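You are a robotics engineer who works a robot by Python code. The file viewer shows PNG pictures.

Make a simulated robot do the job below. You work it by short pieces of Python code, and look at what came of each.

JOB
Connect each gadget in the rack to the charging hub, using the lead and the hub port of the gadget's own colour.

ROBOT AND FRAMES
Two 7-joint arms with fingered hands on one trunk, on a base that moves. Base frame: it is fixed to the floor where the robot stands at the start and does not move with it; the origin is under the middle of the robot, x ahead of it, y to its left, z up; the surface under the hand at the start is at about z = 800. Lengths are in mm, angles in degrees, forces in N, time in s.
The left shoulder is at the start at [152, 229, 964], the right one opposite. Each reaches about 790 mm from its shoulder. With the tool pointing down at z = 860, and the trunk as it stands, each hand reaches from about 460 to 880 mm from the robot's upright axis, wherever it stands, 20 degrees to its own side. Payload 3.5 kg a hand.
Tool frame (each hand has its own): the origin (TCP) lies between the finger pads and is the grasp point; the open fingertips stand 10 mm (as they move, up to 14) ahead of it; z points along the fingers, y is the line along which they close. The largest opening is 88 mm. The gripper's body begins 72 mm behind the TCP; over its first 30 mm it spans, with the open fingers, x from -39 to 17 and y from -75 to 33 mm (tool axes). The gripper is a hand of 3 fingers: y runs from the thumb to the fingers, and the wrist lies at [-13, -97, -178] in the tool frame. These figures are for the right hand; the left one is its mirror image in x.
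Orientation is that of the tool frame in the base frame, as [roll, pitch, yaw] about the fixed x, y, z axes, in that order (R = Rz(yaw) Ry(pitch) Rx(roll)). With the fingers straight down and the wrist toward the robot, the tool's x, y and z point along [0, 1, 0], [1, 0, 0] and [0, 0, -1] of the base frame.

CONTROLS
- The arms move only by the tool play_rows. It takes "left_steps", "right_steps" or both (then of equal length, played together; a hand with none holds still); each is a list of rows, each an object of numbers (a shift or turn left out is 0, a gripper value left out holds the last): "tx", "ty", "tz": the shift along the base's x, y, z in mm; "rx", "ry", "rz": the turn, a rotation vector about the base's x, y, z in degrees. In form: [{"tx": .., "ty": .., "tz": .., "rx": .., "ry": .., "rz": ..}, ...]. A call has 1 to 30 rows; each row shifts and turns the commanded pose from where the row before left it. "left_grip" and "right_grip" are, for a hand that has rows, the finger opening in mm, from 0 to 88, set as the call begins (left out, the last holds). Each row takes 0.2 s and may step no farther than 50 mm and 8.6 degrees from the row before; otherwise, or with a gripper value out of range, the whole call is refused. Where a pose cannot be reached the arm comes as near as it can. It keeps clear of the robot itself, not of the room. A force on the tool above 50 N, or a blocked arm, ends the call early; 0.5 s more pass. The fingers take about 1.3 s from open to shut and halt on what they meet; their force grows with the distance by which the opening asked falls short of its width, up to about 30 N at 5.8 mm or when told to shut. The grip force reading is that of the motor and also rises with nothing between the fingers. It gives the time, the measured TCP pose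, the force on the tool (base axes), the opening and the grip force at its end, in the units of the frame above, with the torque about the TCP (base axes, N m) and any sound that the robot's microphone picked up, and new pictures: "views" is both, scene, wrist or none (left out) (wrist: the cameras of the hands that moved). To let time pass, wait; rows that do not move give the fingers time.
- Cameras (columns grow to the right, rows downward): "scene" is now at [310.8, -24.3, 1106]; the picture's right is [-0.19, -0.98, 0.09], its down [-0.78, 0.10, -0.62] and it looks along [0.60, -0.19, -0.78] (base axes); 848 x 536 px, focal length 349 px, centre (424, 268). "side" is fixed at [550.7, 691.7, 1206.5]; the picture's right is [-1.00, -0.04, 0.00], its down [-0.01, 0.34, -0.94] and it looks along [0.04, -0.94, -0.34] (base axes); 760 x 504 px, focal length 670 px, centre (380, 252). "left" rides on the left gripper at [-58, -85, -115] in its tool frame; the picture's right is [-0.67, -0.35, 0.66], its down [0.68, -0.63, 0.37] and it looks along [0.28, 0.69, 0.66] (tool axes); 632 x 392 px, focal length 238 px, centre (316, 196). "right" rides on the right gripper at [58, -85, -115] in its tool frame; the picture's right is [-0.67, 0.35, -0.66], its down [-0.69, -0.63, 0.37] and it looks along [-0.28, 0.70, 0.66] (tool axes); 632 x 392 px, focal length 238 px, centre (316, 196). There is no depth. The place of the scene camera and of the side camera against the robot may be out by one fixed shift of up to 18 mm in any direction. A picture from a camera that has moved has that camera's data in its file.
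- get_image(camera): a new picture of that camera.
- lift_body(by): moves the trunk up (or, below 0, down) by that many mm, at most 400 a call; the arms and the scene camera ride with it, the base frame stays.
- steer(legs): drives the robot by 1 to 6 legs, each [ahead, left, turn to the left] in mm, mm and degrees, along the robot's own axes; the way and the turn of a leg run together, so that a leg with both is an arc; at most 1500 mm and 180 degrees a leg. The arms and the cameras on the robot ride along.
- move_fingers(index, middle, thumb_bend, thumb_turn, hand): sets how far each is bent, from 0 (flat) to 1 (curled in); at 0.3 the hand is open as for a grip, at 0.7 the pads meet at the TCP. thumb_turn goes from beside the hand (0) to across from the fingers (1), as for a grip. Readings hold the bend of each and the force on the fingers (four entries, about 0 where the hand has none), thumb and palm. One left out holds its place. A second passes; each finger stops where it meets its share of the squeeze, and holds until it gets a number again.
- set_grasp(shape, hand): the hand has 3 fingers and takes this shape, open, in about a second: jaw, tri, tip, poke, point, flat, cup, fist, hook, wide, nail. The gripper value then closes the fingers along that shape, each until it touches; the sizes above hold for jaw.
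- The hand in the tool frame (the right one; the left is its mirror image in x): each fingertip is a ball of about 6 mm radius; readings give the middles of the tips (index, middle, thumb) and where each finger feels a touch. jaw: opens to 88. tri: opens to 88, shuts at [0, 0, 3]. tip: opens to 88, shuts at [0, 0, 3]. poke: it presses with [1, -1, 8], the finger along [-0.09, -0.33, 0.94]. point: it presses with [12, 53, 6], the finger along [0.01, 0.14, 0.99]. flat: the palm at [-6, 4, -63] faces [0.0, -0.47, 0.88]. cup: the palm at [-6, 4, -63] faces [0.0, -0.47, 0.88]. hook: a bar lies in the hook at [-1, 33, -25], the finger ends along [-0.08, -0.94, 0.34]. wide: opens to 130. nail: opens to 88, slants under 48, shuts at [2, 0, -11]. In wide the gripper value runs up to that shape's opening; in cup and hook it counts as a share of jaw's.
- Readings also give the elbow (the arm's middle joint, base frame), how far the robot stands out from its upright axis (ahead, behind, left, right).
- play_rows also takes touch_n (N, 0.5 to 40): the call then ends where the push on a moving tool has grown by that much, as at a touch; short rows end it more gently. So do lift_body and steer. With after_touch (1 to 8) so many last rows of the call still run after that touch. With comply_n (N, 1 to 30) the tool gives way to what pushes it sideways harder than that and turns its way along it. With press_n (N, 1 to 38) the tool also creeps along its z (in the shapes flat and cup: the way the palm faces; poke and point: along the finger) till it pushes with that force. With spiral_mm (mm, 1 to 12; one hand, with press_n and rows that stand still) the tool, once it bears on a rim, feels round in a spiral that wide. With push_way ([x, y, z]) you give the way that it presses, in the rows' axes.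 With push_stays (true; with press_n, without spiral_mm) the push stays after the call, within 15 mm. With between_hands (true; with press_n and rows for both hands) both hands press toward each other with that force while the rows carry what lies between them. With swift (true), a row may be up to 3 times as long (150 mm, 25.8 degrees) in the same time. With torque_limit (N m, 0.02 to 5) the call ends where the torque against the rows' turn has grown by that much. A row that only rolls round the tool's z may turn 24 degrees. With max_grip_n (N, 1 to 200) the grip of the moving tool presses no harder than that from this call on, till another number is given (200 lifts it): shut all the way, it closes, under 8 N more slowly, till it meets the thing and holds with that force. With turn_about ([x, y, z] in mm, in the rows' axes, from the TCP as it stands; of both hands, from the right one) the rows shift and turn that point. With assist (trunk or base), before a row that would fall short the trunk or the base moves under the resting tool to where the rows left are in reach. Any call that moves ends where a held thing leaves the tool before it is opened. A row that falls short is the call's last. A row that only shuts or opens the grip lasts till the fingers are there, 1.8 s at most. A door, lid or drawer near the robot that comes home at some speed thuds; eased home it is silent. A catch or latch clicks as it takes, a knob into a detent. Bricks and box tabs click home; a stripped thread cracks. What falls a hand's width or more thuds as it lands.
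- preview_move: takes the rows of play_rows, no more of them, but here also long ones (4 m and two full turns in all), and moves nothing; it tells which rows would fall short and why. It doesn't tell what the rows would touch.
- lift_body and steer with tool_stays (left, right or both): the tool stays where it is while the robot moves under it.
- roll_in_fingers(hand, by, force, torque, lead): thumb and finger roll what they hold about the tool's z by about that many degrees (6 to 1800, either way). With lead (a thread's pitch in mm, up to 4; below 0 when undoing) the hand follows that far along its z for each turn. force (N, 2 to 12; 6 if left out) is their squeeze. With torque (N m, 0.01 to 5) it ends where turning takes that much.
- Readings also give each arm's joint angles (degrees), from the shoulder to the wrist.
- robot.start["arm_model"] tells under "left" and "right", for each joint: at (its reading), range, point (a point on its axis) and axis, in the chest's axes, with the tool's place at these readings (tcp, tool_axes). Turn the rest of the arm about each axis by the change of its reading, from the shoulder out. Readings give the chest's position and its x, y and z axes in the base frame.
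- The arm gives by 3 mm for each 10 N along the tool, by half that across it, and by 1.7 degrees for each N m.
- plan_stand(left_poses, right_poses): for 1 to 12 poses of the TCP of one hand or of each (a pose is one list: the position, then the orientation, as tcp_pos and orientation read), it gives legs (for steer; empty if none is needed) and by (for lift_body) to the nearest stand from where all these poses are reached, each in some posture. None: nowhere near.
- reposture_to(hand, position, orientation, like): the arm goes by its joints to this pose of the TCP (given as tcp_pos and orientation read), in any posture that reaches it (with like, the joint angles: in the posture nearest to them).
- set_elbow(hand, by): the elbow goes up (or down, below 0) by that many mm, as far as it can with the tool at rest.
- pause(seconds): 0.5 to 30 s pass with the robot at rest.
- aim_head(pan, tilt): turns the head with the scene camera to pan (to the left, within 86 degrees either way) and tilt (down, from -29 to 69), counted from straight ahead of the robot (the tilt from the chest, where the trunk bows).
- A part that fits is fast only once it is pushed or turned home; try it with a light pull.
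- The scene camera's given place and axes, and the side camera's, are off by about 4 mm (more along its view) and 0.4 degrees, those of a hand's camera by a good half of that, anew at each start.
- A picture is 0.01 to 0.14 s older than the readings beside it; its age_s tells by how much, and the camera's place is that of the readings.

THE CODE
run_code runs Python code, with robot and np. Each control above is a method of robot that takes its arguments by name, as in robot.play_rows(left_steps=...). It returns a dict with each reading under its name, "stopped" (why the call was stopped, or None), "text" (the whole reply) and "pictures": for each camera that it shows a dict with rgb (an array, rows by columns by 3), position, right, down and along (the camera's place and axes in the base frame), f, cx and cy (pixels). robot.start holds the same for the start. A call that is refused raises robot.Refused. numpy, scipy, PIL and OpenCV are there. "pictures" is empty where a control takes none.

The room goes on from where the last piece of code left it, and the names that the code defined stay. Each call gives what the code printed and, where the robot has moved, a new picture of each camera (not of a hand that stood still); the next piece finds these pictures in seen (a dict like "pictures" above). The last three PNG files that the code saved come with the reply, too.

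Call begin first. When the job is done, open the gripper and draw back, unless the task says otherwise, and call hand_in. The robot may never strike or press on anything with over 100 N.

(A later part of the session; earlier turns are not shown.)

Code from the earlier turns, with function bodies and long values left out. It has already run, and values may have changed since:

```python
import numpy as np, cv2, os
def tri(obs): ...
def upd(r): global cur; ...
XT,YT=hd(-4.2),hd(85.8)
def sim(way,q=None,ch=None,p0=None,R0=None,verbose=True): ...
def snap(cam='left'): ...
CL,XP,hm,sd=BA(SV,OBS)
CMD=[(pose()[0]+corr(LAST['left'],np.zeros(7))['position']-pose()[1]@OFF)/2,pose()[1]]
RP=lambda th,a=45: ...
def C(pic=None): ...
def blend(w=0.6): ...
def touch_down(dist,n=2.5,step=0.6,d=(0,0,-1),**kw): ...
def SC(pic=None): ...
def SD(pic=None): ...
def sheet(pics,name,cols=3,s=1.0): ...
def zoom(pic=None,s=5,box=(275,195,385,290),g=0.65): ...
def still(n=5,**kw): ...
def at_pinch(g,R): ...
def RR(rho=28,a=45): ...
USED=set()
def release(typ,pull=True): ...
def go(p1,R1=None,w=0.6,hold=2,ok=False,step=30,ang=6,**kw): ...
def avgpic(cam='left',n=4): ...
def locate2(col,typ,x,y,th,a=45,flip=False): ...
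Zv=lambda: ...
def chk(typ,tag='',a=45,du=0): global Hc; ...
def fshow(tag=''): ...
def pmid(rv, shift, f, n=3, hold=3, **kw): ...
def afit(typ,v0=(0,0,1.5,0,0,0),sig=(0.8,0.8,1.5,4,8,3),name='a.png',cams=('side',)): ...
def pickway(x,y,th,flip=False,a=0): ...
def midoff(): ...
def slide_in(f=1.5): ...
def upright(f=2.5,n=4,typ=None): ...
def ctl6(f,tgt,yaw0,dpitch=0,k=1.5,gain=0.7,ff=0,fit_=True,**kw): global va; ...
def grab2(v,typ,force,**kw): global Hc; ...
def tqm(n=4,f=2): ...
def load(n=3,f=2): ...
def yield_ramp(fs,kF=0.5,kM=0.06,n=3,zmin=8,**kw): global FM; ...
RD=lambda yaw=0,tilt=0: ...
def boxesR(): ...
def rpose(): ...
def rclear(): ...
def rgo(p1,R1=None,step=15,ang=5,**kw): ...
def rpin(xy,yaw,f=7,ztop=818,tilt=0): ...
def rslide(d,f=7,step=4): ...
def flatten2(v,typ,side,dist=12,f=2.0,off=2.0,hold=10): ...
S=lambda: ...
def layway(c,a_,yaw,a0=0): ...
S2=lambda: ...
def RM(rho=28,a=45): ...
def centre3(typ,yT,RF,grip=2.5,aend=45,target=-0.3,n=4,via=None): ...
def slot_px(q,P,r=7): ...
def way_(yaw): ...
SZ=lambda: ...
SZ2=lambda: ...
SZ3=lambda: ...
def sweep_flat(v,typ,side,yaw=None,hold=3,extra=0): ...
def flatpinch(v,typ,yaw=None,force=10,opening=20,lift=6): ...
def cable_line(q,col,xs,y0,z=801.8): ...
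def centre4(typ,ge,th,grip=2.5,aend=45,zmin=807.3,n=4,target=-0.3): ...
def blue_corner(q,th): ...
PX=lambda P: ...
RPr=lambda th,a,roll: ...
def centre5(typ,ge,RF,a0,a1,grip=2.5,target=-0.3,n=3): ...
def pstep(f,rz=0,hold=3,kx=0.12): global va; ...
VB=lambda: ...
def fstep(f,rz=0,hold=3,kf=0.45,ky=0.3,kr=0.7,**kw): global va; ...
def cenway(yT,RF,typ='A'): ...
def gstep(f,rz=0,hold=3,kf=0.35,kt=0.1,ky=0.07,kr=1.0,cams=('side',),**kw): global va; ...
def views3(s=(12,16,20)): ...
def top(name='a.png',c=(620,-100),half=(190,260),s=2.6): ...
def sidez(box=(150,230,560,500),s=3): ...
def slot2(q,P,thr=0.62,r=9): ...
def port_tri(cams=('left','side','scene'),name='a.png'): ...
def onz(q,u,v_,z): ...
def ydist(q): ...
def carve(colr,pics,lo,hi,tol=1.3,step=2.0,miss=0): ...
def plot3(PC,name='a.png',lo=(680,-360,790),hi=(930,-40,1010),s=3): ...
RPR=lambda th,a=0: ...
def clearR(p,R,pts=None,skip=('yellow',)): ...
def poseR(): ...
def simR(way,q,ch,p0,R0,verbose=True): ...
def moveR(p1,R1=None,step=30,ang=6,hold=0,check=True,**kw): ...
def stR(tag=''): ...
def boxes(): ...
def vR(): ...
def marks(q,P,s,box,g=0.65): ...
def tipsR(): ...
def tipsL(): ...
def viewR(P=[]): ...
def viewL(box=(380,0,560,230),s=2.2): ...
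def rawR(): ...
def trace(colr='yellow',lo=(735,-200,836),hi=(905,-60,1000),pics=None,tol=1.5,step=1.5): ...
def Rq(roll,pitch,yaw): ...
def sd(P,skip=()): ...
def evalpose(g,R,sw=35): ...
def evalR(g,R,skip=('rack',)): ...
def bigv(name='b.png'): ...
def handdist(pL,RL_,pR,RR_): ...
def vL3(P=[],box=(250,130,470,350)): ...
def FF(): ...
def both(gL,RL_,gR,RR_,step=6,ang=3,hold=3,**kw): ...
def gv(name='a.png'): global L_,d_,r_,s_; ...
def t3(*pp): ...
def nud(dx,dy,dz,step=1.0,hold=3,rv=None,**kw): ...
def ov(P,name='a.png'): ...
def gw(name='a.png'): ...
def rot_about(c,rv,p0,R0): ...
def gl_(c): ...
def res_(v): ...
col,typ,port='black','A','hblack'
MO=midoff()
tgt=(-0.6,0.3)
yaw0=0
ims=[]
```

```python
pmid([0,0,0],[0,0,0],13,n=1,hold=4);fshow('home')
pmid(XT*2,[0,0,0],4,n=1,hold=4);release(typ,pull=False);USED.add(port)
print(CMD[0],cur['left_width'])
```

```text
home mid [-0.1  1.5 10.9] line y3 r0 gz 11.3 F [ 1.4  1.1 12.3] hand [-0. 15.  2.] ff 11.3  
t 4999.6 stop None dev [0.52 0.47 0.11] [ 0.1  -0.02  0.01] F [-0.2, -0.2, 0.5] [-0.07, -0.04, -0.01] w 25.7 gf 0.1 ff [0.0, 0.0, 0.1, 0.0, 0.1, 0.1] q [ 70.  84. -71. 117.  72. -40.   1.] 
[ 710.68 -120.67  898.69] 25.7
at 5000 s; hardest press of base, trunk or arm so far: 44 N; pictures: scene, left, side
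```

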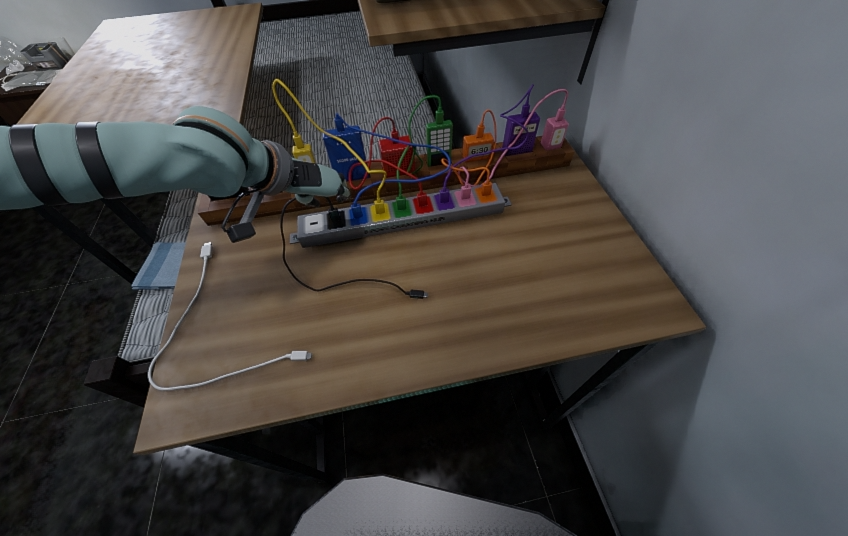

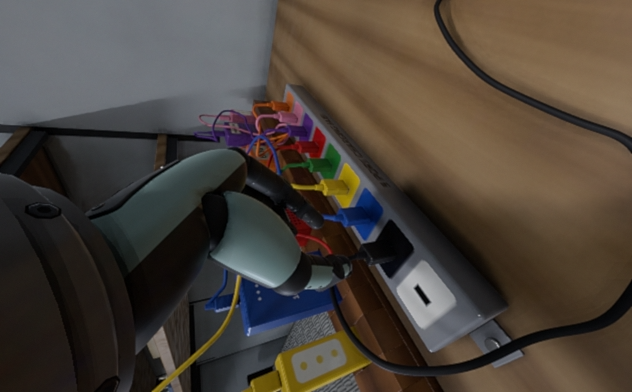

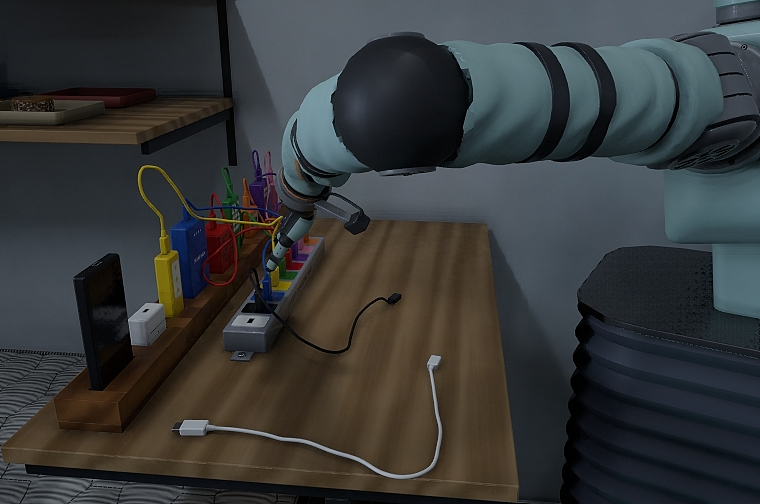

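```python
go(CMD[0]+[-50,0,35],step=10)
L_=C(avgpic('left',2));s_=SC(avgpic('scene',2));d_=SD(avgpic('side',2))
sheet([zoom(L_,2.2,(280,60,632,392)),zoom(s_,4,(240,150,440,330)),zoom(d_,4,(200,220,420,390))],'a.png',2,1)
```

```text
at 5002 s; hardest press of base, trunk or arm so far: 44 N; pictures: scene, left, side, a.png
```

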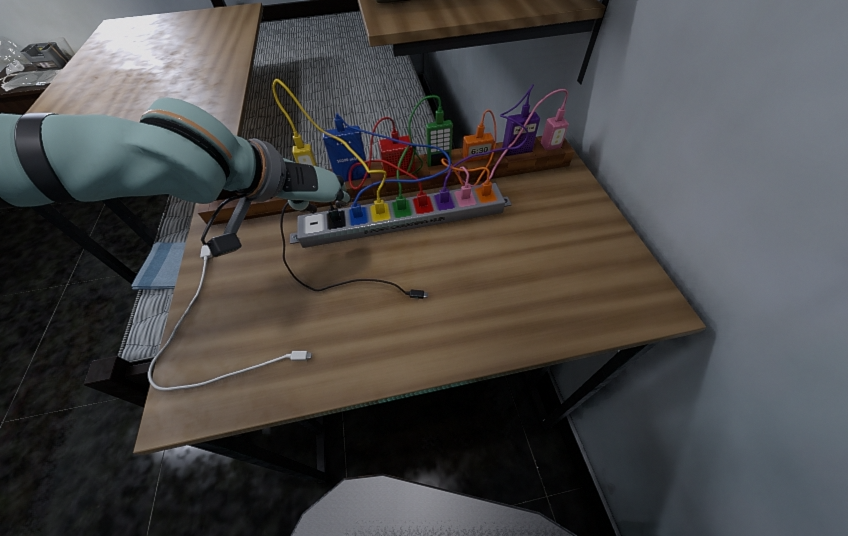

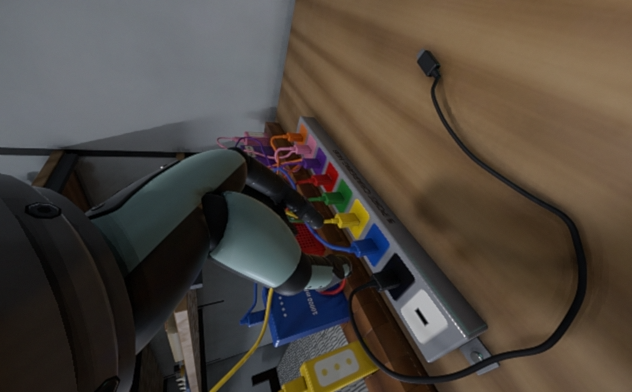

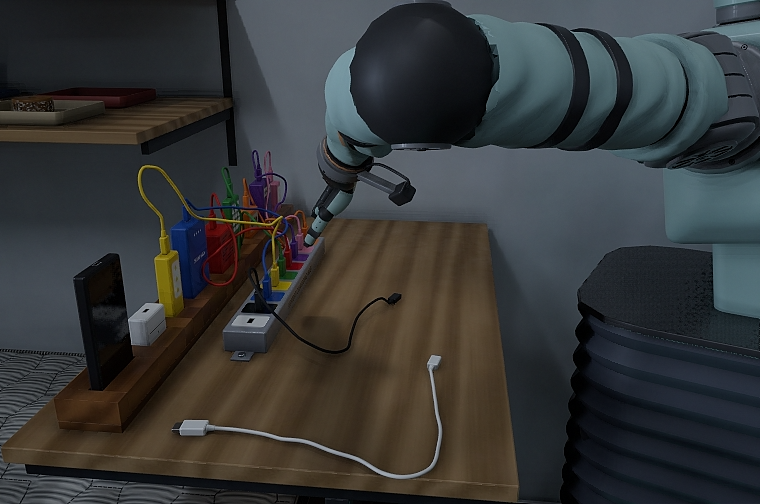

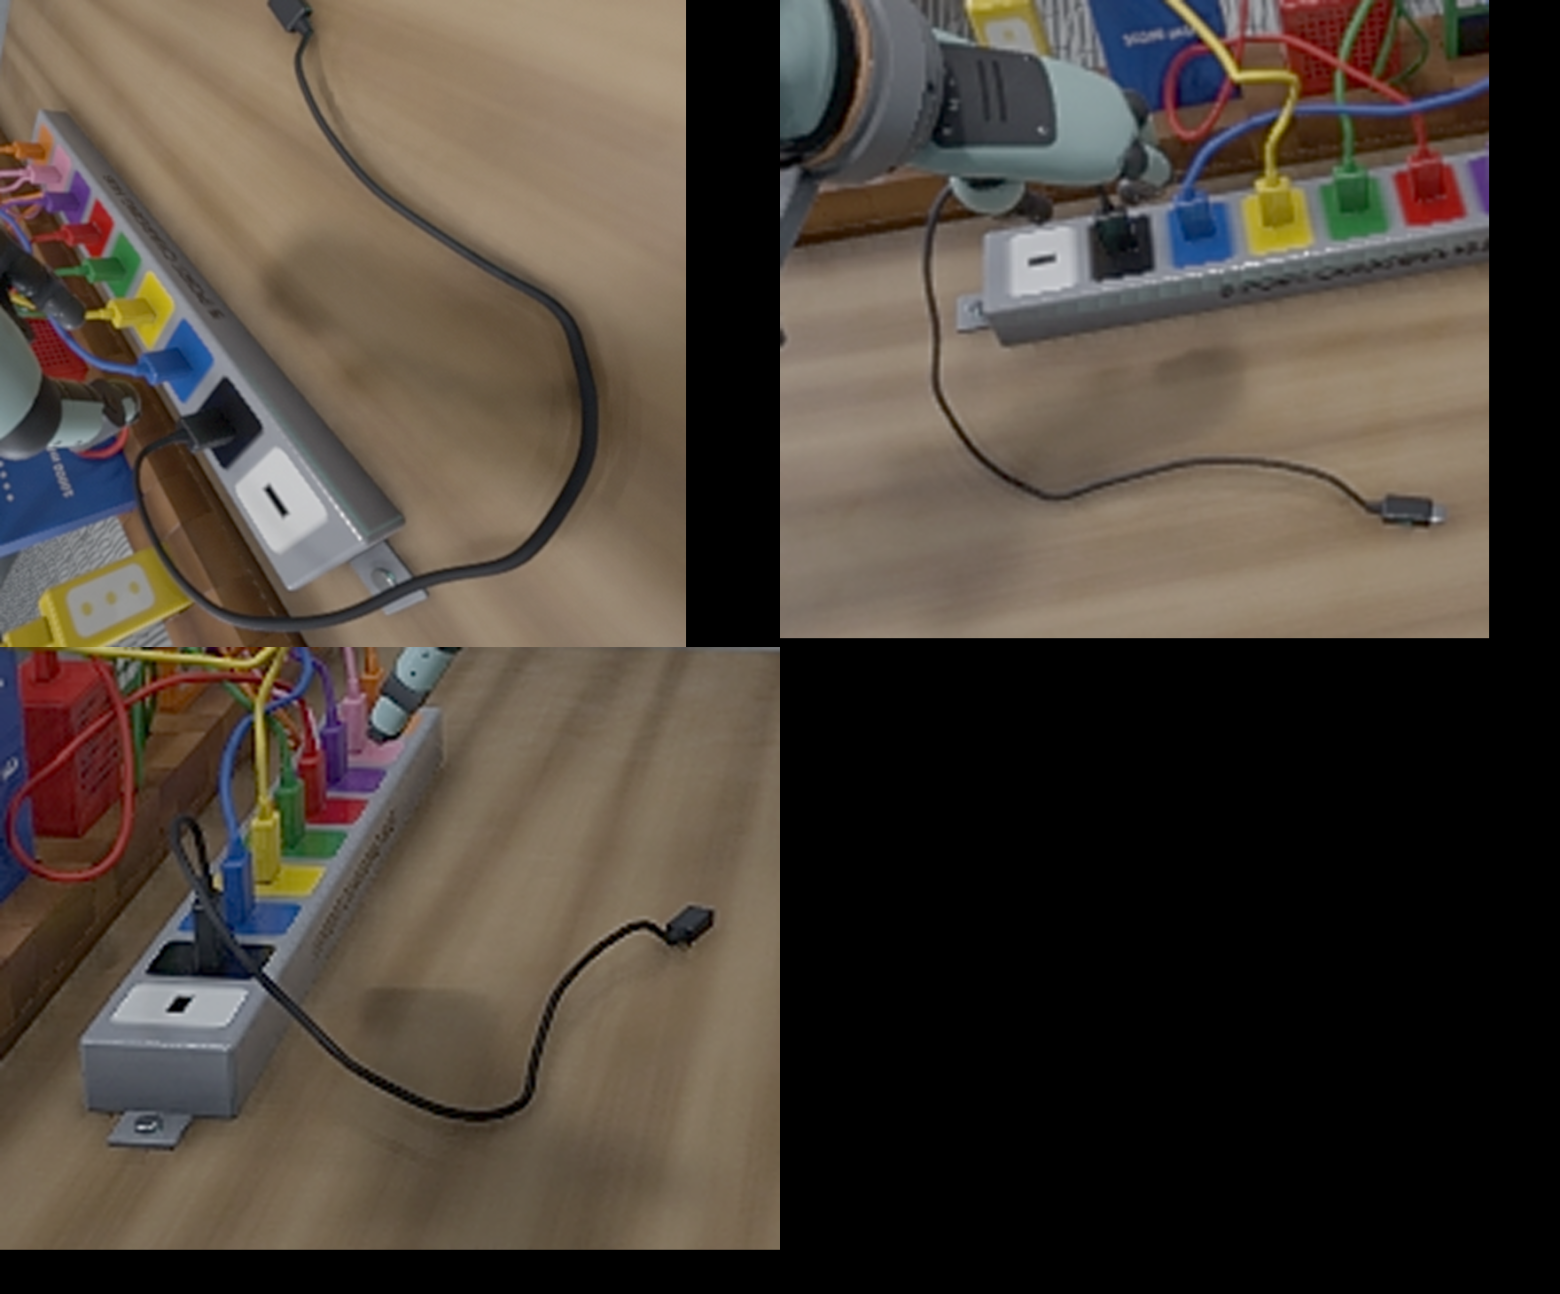

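```python
s_=SC(avgpic('scene',2));print(onz(s_,412,293.5,804),onz(s_,426,295,804))
d_=SD(avgpic('side',2));print(onz(d_,390,301,804),onz(d_,399,294,804))
```

```text
[ 560.7  -213.17  804.  ] [ 551.36 -234.1   804.  ]
[ 563.85 -214.5   804.  ] [ 551.04 -241.26  804.  ]
at 5002 s; hardest press of base, trunk or arm so far: 44 N; pictures: none, as the robot has not moved
```

```python
col,typ='black','C'
w=[at_pinch([620,-170,920],RP(215,-15))]+pickway(553,-234,245)
sim(w[:2]);
go(*w[0],step=15,ang=6)
v,ims=locate2(col,typ,553,-234,245,a=0);print(v)
sheet(ims,'a.png',3)
```

```text
[ 619.36 -170.45  922.9 ] q [ 78.  71. -69. 130.  73. -85.  77.] err 0.0 elb [ 579.  172. 1129.] (109.3, 'hub', 'h12')
   [ 558.49 -222.22  860.5 ] q [  75.   52.  -75.  128.   72. -108.  131.] err 0.0 elb [ 591.   92. 1070.] (63.5, 'table', 'h12')
detect 0.81 [ 552.4 -234.8] 245
fit6 [ 554.2  -235.51  802.52  246.59   -2.44    0.62] sd [0.23 0.09 0.47 0.49 0.88 0.82] shifts [-0.54 -0.42  1.   -0.37  0.09 -0.23]
[ 554.2  -235.51  802.52  246.59   -2.44    0.62]
at 5005 s; hardest press of base, trunk or arm so far: 44 N; pictures: scene, left, side, a.png
```

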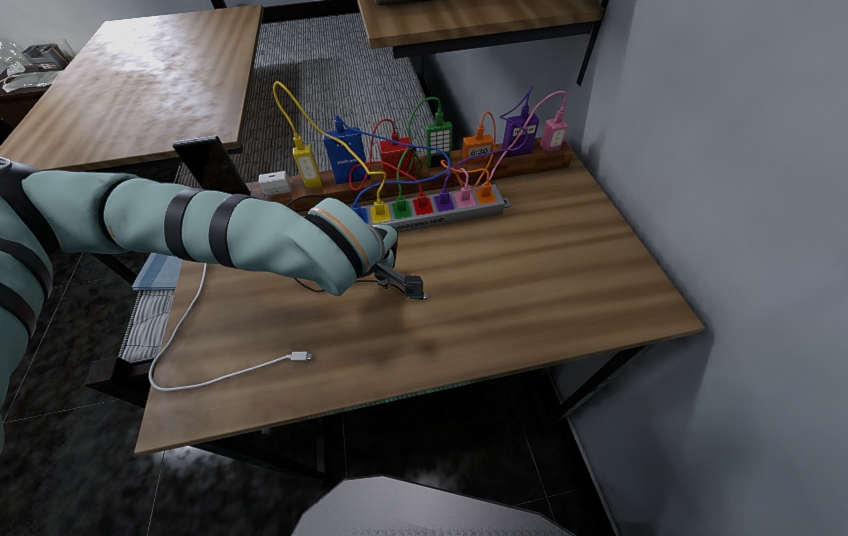

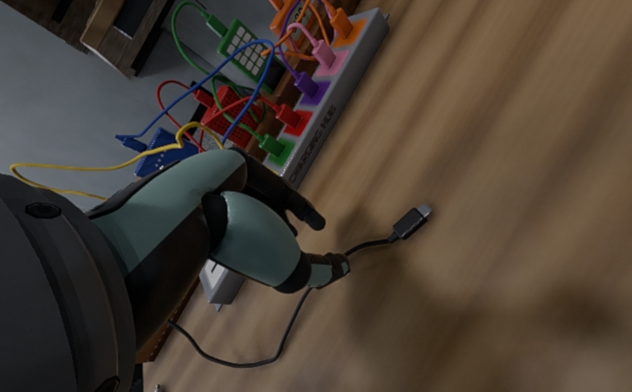

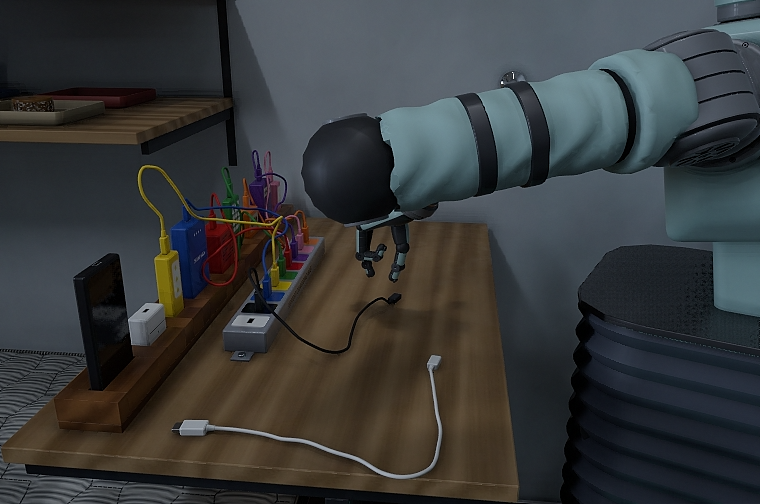

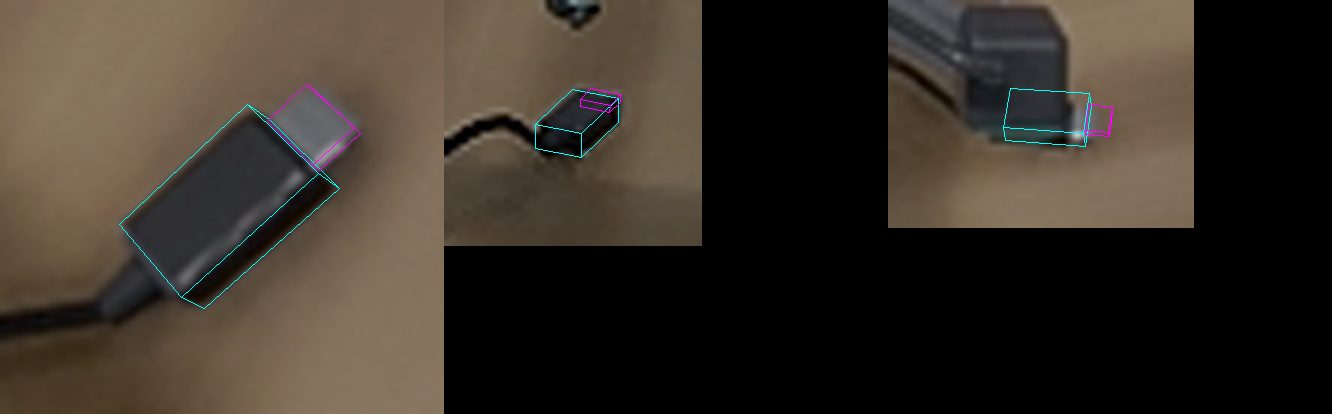

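```python
im=grab2(v,'C',7,opening=19)
for xy in [(552,-270),(546,-315)]:
    go(*at_pinch([xy[0],xy[1],816],RP(247,0)),step=8);chk('C','carry',0);im.append(Zv());print(cur['left_ft_force'])
sheet(im,'a.png',5)
```

```text
down: pinch z 807.2 [0.1, -0.3, 2.78] [3.0, 0.0, 0.0, 0.1, 0.0, 0.0]
shut t 5015.0 ff 7.9 6.6 gf 7.2 w 9.2 tips [-1.2, 8.2, 2.7] [-0.2, -12.6, 1.7] bend [0.67, 1.0, 0.64, 1.0]
lifted t 5015.9 ff 6.4 6.3 gf 6.3 w 9.1 tips [-0.4, 8.6, 3.2] [-0.2, -12.6, 1.7] bend [0.67, 1.0, 0.64, 1.0]
hand [-0.7 -1.4 -3.4 -2.   1.7 -0.6] [[-0.4, 8.6, 3.2], [7.0, -2.5, -49.0], [-0.2, -12.6, 1.7]]
wait t 5017.4 ff 7.2 gf 6.4 w 8.4 hand [-0.7 -1.4 -3.  -4.   3.3  2.1] tips [-1.5, 8.9, 4.4] [-1.8, -12.3, 2.1]
wait t 5018.3 ff 7.3 gf 7.0 w 8.3 hand [-0.7 -1.5 -2.9 -4.4  4.   2.9] tips [-1.5, 8.9, 4.4] [-1.8, -12.3, 2.1]
carry t 5020.0 ff 7.4 gf 6.8 w 8.3 hand [-1.7 -1.5 -2.5 -6.5  6.   2.6] tips [-1.5, 8.9, 4.4] [0.6, -11.8, 2.5]
[-0.3, 0.4, -0.8]
carry t 5021.7 ff 7.3 gf 7.0 w 8.3 hand [-2.3 -1.5 -2.4 -5.7  3.4  1.1] tips [-1.5, 8.9, 4.4] [0.6, -11.8, 2.5]
[0.5, -0.2, -0.7]
at 5022 s; hardest press of base, trunk or arm so far: 44 N; pictures: scene, left, side, a.png
```

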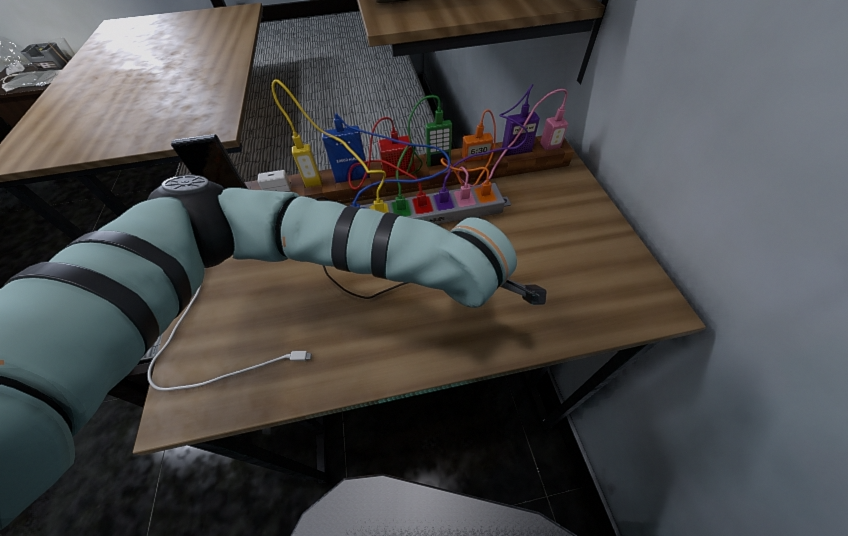

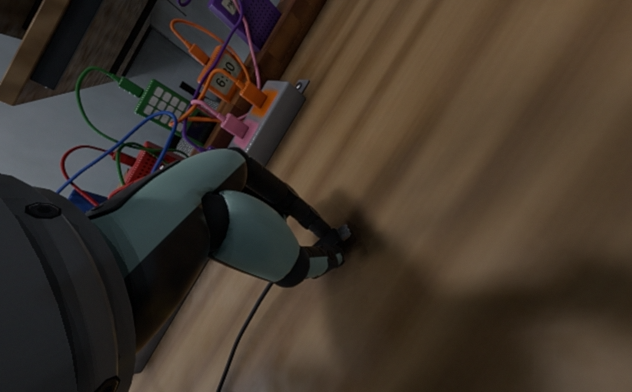

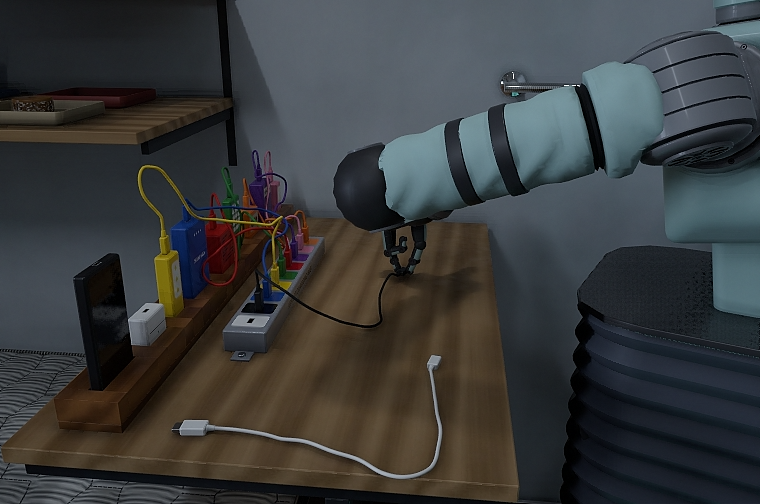

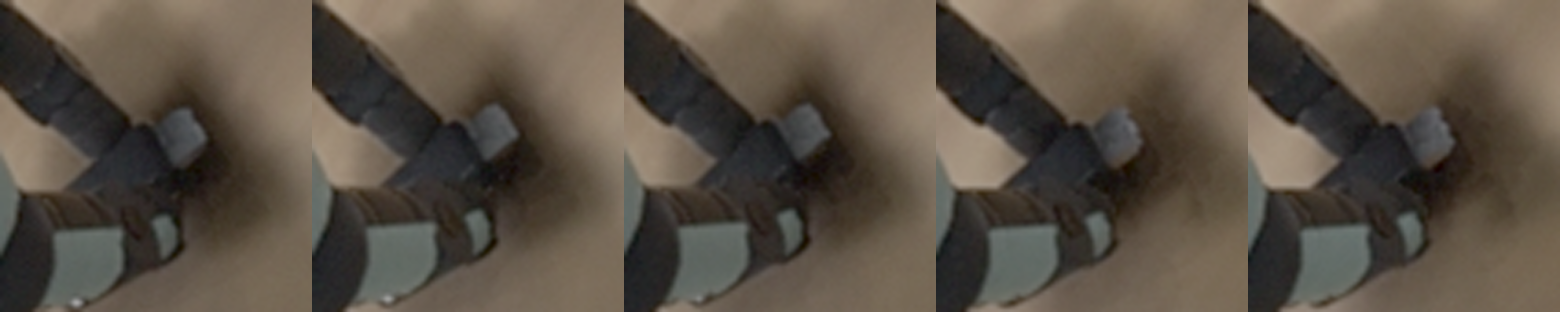

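```python
w=[at_pinch([555,-360,816],RP(247,0)),at_pinch([565,-405,816],RP(247,0))]
sim(w);im=[]
for p_,R_ in w:
    go(p_,R_,step=6);chk('C','carry',0);print(cur['left_ft_force'])
    im.append(zoom(SD(avgpic('side',2)),3,(200,200,460,380)))
sheet(im,'a.png',2)
```

```text
[ 555. -360.  819.] q [  78.   25.  -76.   96.   67. -105.  127.] err 0.0 elb [ 561.  -39. 1028.] (21.7, 'table', 'h12')
   [ 565. -405.  819.] q [  81.   18.  -75.   83.   66. -100.  120.] err 0.0 elb [ 544.  -77. 1031.] (21.7, 'table', 'h12')
carry t 5024.2 ff 6.1 gf 7.1 w 5.3 hand [-2.3 -1.5 -3.  -4.5  2.6  4.2] tips [-0.1, 10.3, 3.5] [0.1, -10.4, 2.9]
[0.5, -1.3, 0.4]
carry t 5026.4 ff 6.9 gf 6.6 w 7.8 hand [-2.1 -1.5 -2.5 -6.2  3.9  4.5] tips [-0.8, 9.9, 4.3] [-1.3, -11.5, 1.9]
[0.4, 0.0, 0.0]
at 5026 s; hardest press of base, trunk or arm so far: 44 N; pictures: scene, left, side, a.png
```

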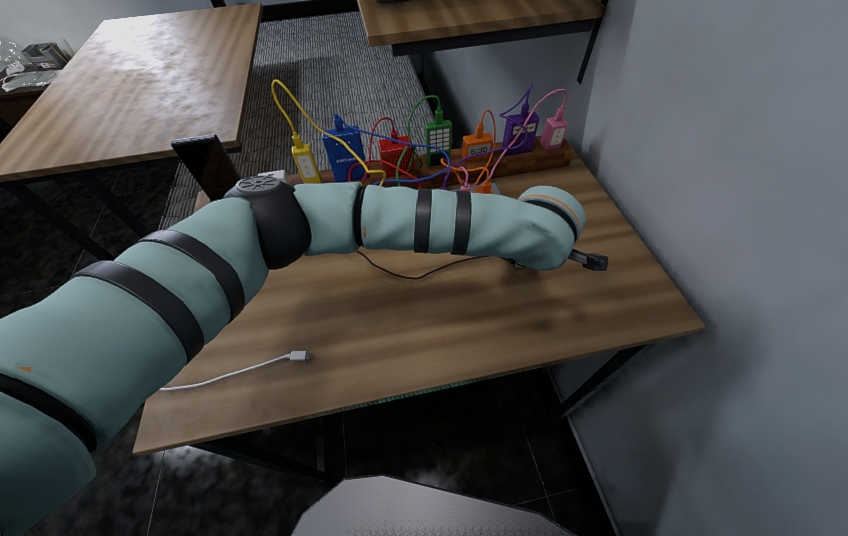

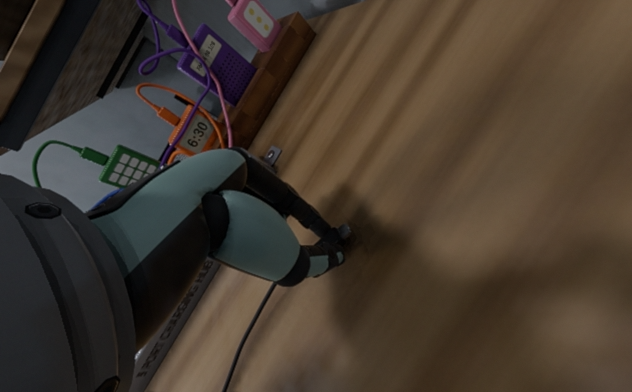

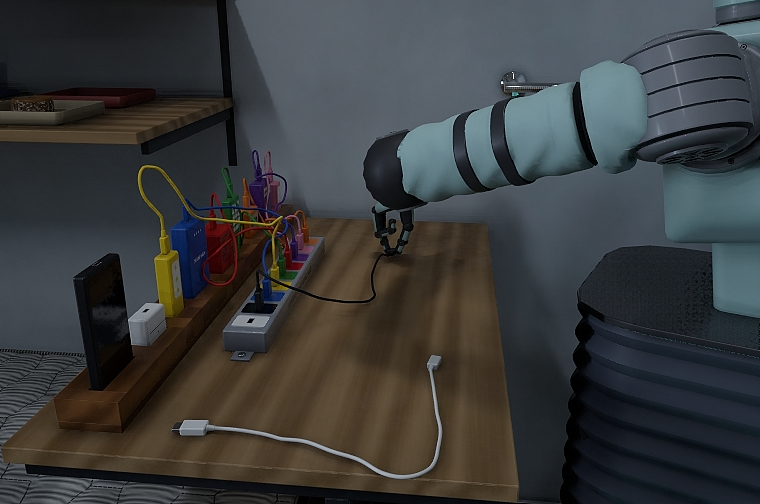

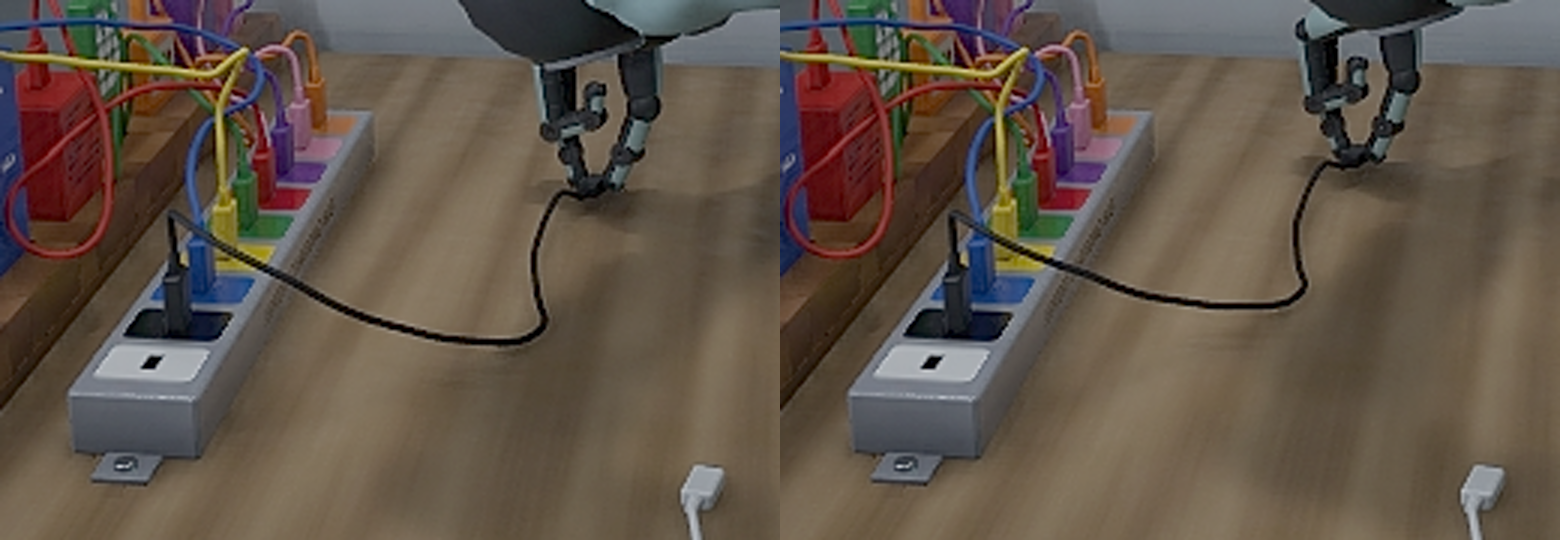

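```python
w=[at_pinch([600,-430,816],RP(252,0)),at_pinch([600,-420,813],RP(252,0))]
sim(w);im=[]
for p_,R_ in w:
    go(p_,R_,step=5);chk('C','carry',0);print(cur['left_ft_force'])
touch_down(8,n=1.5,step=0.8);still(4,left_grip=0,max_grip_n=2.5);still(5,left_grip=24,max_grip_n=200);blend(0.8)
im.append(Zv())
go(CMD[0]+[0,0,20],step=5);im.append(Zv())
go(CMD[0]+[0,0,50],step=12);im.append(Zv())
go(*at_pinch([560,-250,930],RP(240,0)),step=25)
sheet(im,'a.png',3)
```

```text
[ 600. -430.  819.] q [ 83.  13. -73.  68.  65. -96. 115.] err 0.0 elb [ 529. -104. 1035.] (22.0, 'table', 'h12')
   [ 600. -420.  816.] q [ 82.  15. -73.  71.  65. -96. 117.] err 0.2 elb [ 534.  -94. 1033.] (19.0, 'table', 'h12')
carry t 5029.3 ff 7.1 gf 6.5 w 7.8 hand [-2.4 -1.5 -2.3 -7.1  3.8  3.3] tips [-0.8, 9.9, 4.3] [-0.8, -11.6, 1.3]
[-0.5, -0.4, 0.6]
carry t 5030.4 ff 6.9 gf 6.7 w 7.8 hand [-2.5 -1.4 -2.1 -7.1  2.8  1.6] tips [-0.9, 10.4, 4.2] [-0.8, -11.6, 1.3]
[0.7, 0.1, -0.2]
at 5041 s; hardest press of base, trunk or arm so far: 44 N; pictures: scene, left, side, a.png
```

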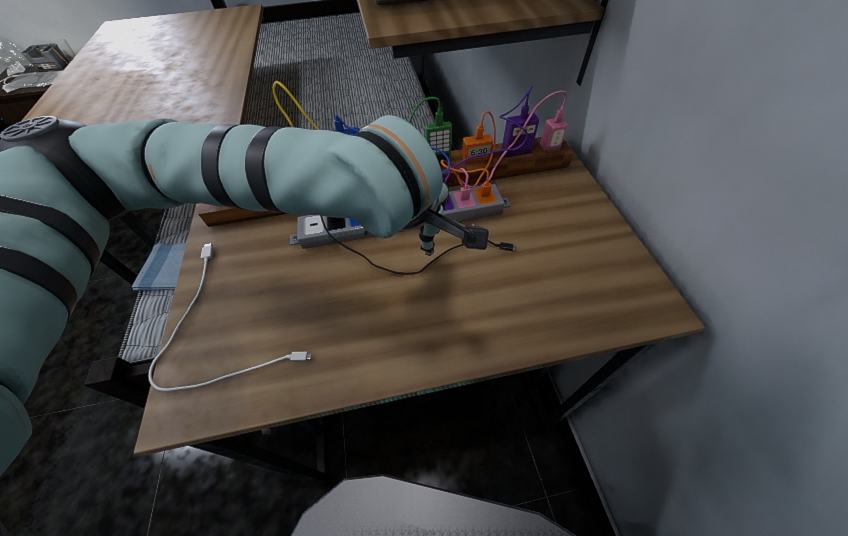

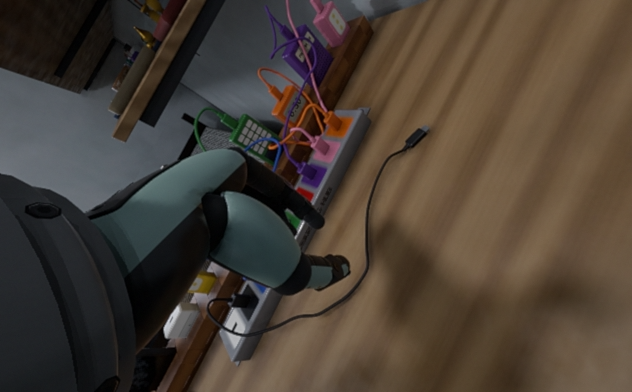

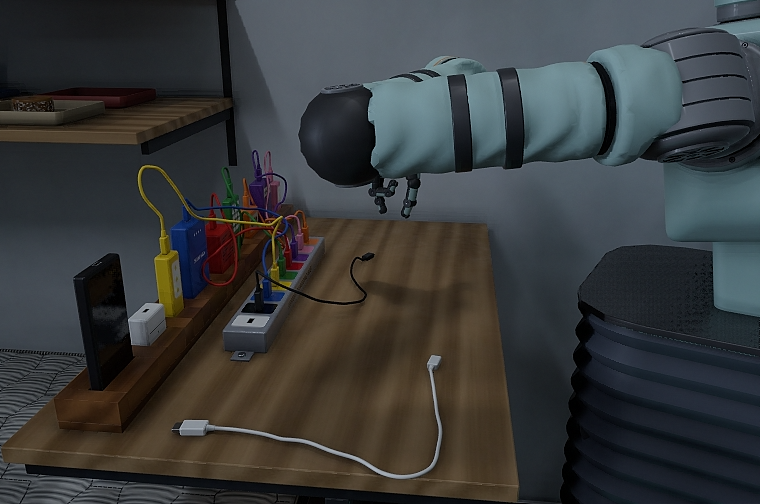

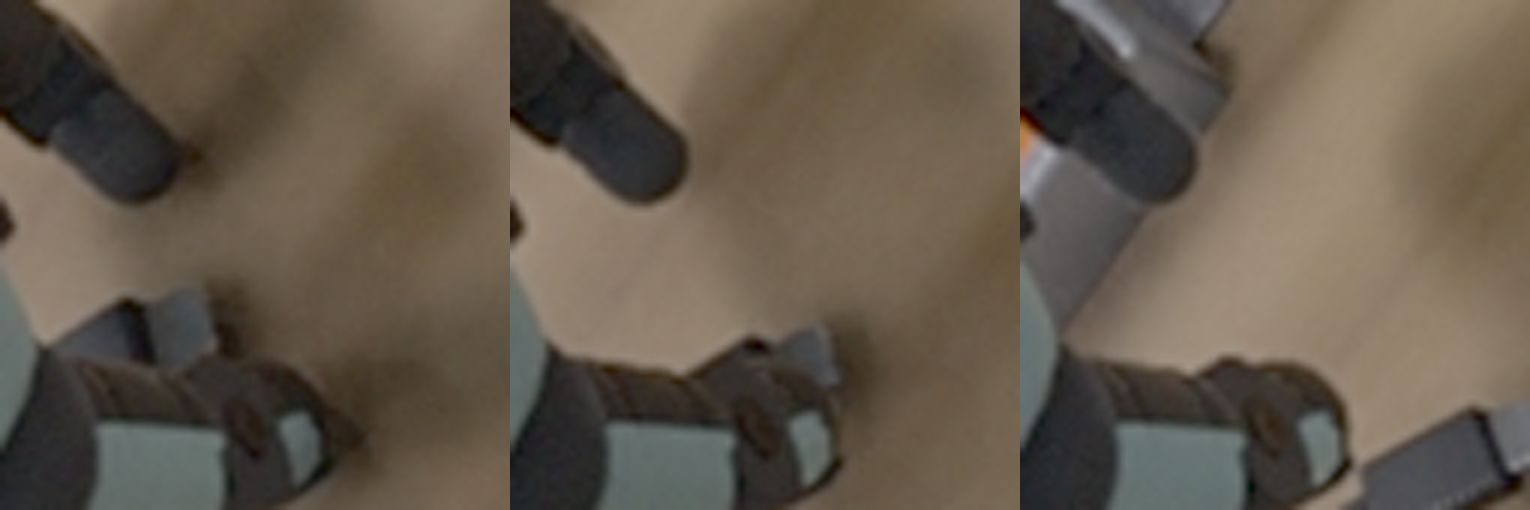

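```python
L_=C(avgpic('left',3));d_=SD(avgpic('side',3))
a=zoom(L_,7,(195,280,335,350),0.6);b=zoom(d_,7,(235,255,375,325),0.6)
sheet([a,b],'a.png',1,1)
```

```text
at 5041 s; hardest press of base, trunk or arm so far: 44 N; pictures: a.png
```

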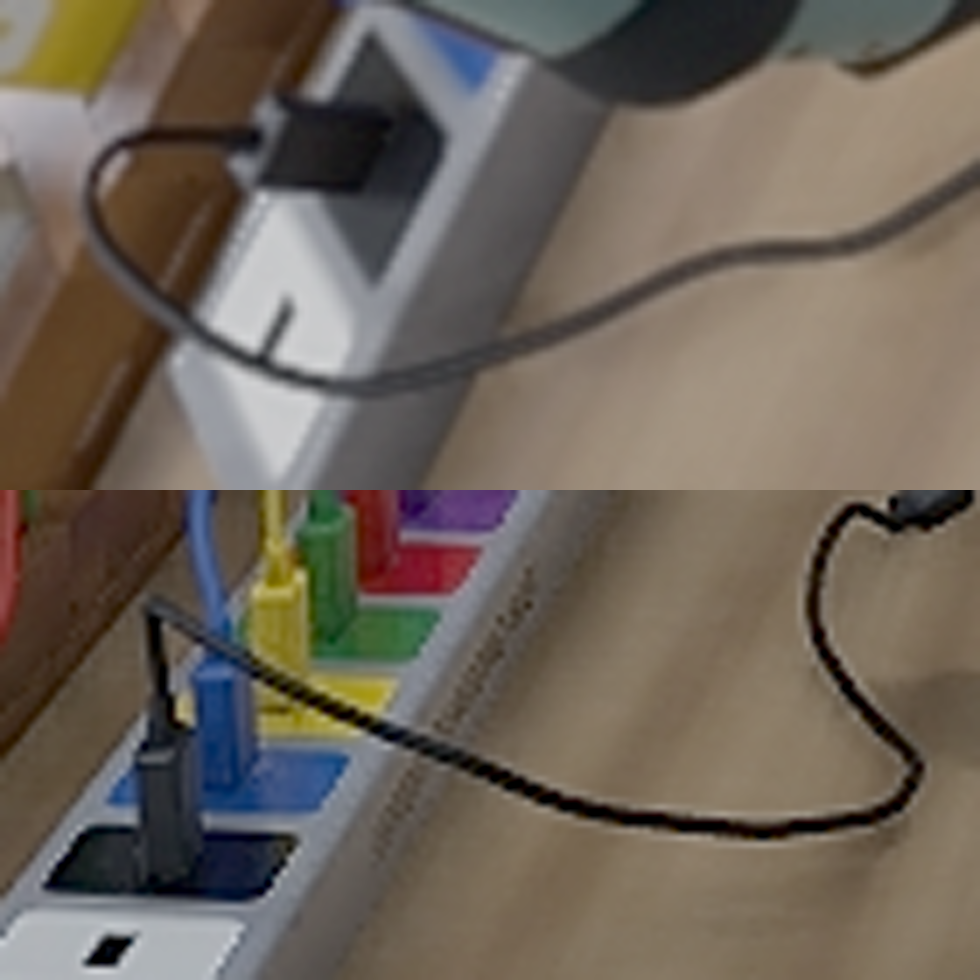

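```python
def curve_tri(qa,Pa,qb,Pb):
    Pb=np.array(Pb,float);t=np.r_[0,np.cumsum(np.linalg.norm(np.diff(Pb,axis=0),axis=1))];tt=np.linspace(0,t[-1],300);B=np.c_[np.interp(tt,t,Pb[:,0]),np.interp(tt,t,Pb[:,1])]
    for u,v_ in Pa:
        rs=[]
        for b in B:
            p,res=tri([(qa,u,v_),(qb,*b)]);rs.append((np.abs(res).sum(),p))
        e=np.array([r[0] for r in rs]);idx=[i for i in range(len(e)) if e[i]<2.5 and e[i]<=e[max(0,i-8):i+9].min()]
        print((round(u),round(v_)),[(rs[i][1].round().tolist(),round(e[i],1)) for i in idx[:3]])
Pa=[(195+x/7,280+y/7) for x,y in [(230,140),(130,142),(92,195),(120,265),(190,330),(270,368),(360,385),(500,355),(620,305),(740,255),(860,243),(970,180)]]
Pb=[(235+x/7,255+(y-490)/7) for x,y in [(165,720),(152,610),(200,632),(280,680),(380,725),(480,765),(600,812),(760,830),(880,812),(918,770),(870,710),(815,620),(830,540),(860,510)]]
curve_tri(L_,Pa,d_,Pb);print(XP['hwhite'],XP['hblack'])
```

```text
(228, 300) [([735.0, -122.0, 861.0], np.float64(0.2)), ([722.0, -129.0, 870.0], np.float64(0.4)), ([721.0, -129.0, 870.0], np.float64(0.4))]
(214, 300) [([733.0, -121.0, 881.0], np.float64(0.0))]
(208, 308) [([731.0, -112.0, 885.0], np.float64(0.0))]
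(212, 318) [([730.0, -100.0, 874.0], np.float64(0.4)), ([730.0, -100.0, 875.0], np.float64(0.4)), ([719.0, -106.0, 881.0], np.float64(0.1))]
(222, 327) [([704.0, -104.0, 873.0], np.float64(0.4))]
(234, 333) [([690.0, -107.0, 865.0], np.float64(0.4)), ([689.0, -107.0, 865.0], np.float64(0.4))]
(246, 335) [([677.0, -113.0, 857.0], np.float64(0.0))]
(266, 331) [([663.0, -127.0, 844.0], np.float64(0.4))]
(284, 324) [([653.0, -142.0, 834.0], np.float64(0.4)), ([652.0, -142.0, 834.0], np.float64(0.4)), ([614.0, -165.0, 875.0], np.float64(0.2))]
(301, 316) [([641.0, -158.0, 825.0], np.float64(0.4)), ([641.0, -158.0, 825.0], np.float64(0.4)), ([614.0, -173.0, 858.0], np.float64(0.0))]
(318, 315) [([624.0, -170.0, 819.0], np.float64(0.0)), ([607.0, -179.0, 842.0], np.float64(0.3))]
(334, 306) [([614.0, -187.0, 813.0], np.float64(0.3)), ([603.0, -192.0, 830.0], np.float64(0.0))]
[738.21 -82.11 830.75] [ 735.28 -122.05  830.75]
at 5041 s; hardest press of base, trunk or arm so far: 44 N; pictures: none, as the robot has not moved
```

```python
R_=RR(33,0)[0]
w=[at_pinch([660,-70,915],R_),at_pinch([694,-78,864],R_),at_pinch([692,-160,862],R_)]
sim(w)
go(*w[0],step=20,left_grip=2,max_grip_n=3)
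go(*w[1],step=8,touch_n=3)
a=zoom(SD(avgpic('side',2)),4,(200,200,400,370));b=zoom(C(snap()),2.5,(260,100,560,372))
sheet([a,b],'a.png',2,1)
```

```text
[658.37 -69.88 917.52] q [  29.   61.  -37.  141.   30. -120.  122.] err 0.3 elb [496. 240. 975.] (103.9, 'hub', 'h12')
   [692.37 -77.88 866.52] q [  31.   61.  -45.  129.   20. -107.  122.] err 0.3 elb [501. 234. 975.] (47.8, 'hub', 'h12')
   [ 690.37 -159.88  864.52] q [  40.   45.  -48.  120.   20. -115.  120.] err 0.3 elb [515. 152. 934.] (43.6, 'hub', 'h11')
at 5047 s; hardest press of base, trunk or arm so far: 44 N; pictures: scene, left, side, a.png
```

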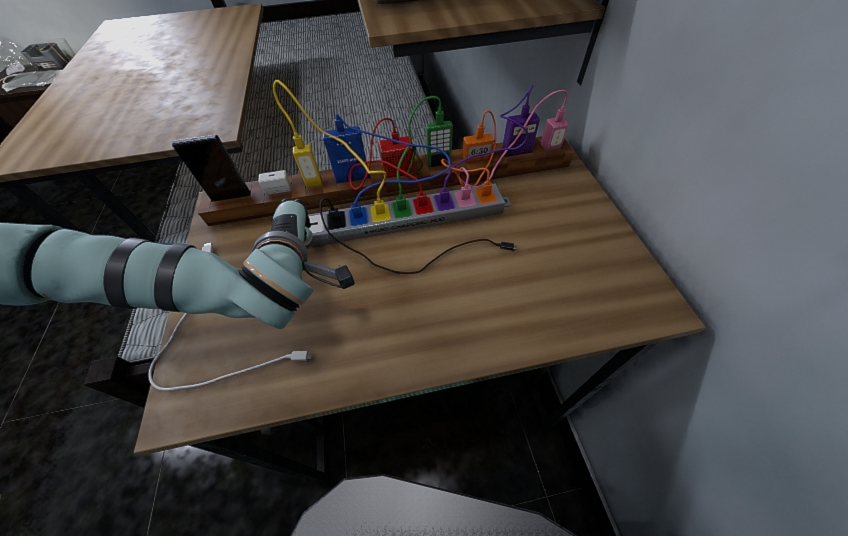

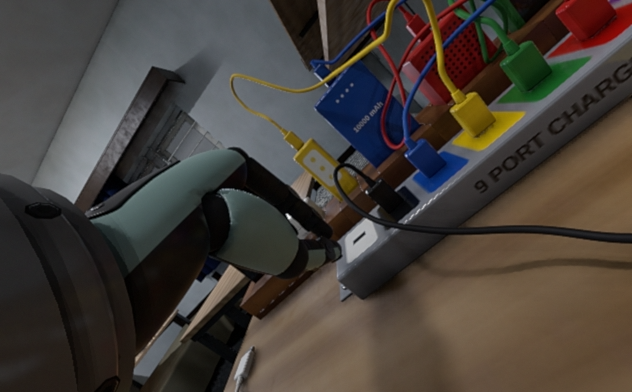

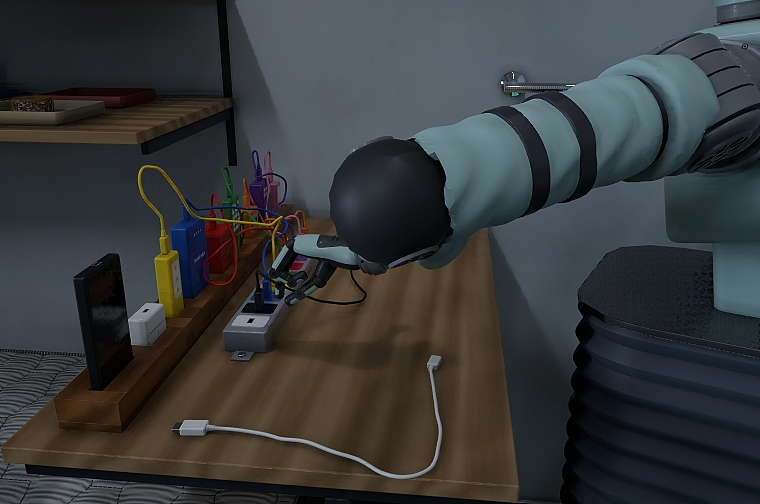

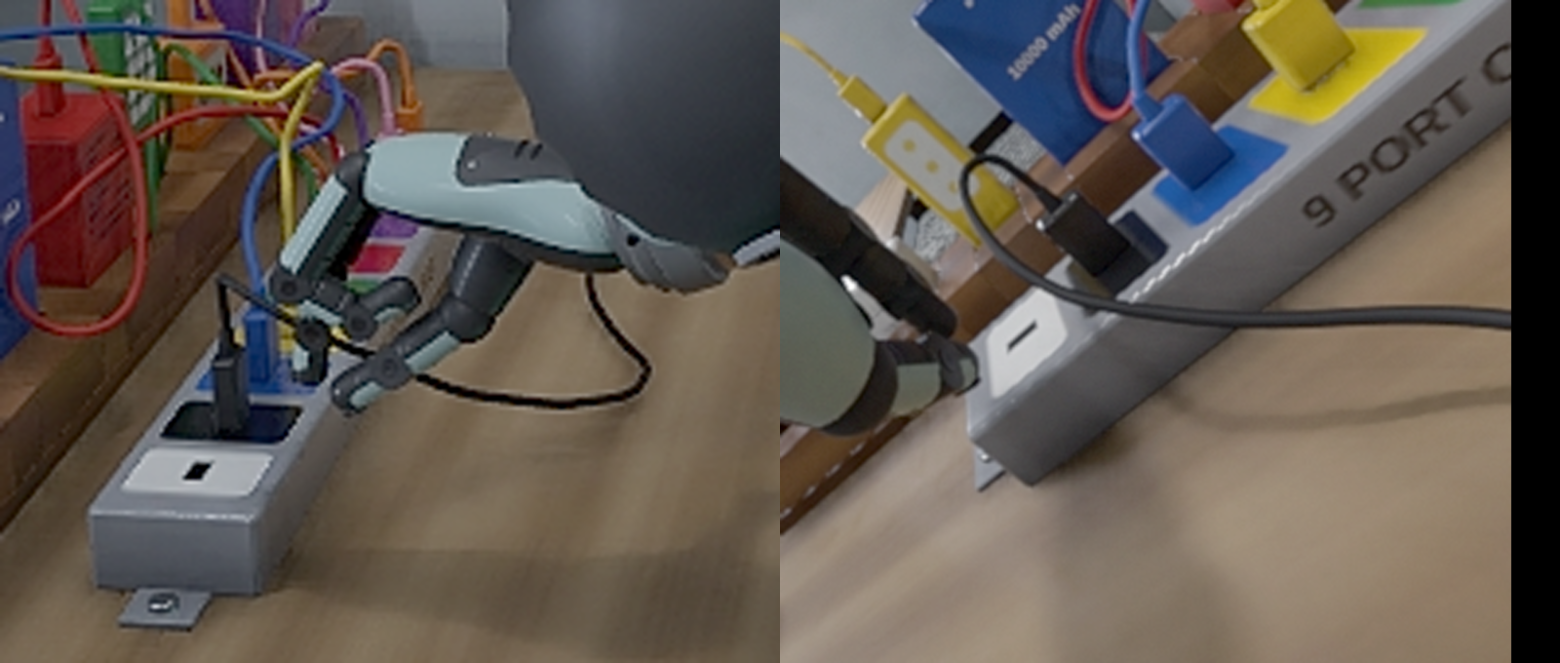

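```python
im=[]
for y in (-120,-155):
    go(*at_pinch([693,y,863],R_),step=5,touch_n=3,ok=True);print(cur['left_ft_force']);im+=[zoom(SD(avgpic('side',2)),2.5,(200,200,400,370)),zoom(C(snap()),1.6,(260,100,560,372))]
go(*at_pinch([690,-85,865],R_),step=8);im+=[zoom(SD(avgpic('side',2)),2.5,(200,200,400,370)),zoom(C(snap()),1.6,(260,100,560,372))]
sheet(im,'a.png',2,1)
```

```text
[-1.0, -0.3, -0.3]
[0.5, -0.2, 0.5]
at 5056 s; hardest press of base, trunk or arm so far: 44 N; pictures: scene, left, side, a.png
```

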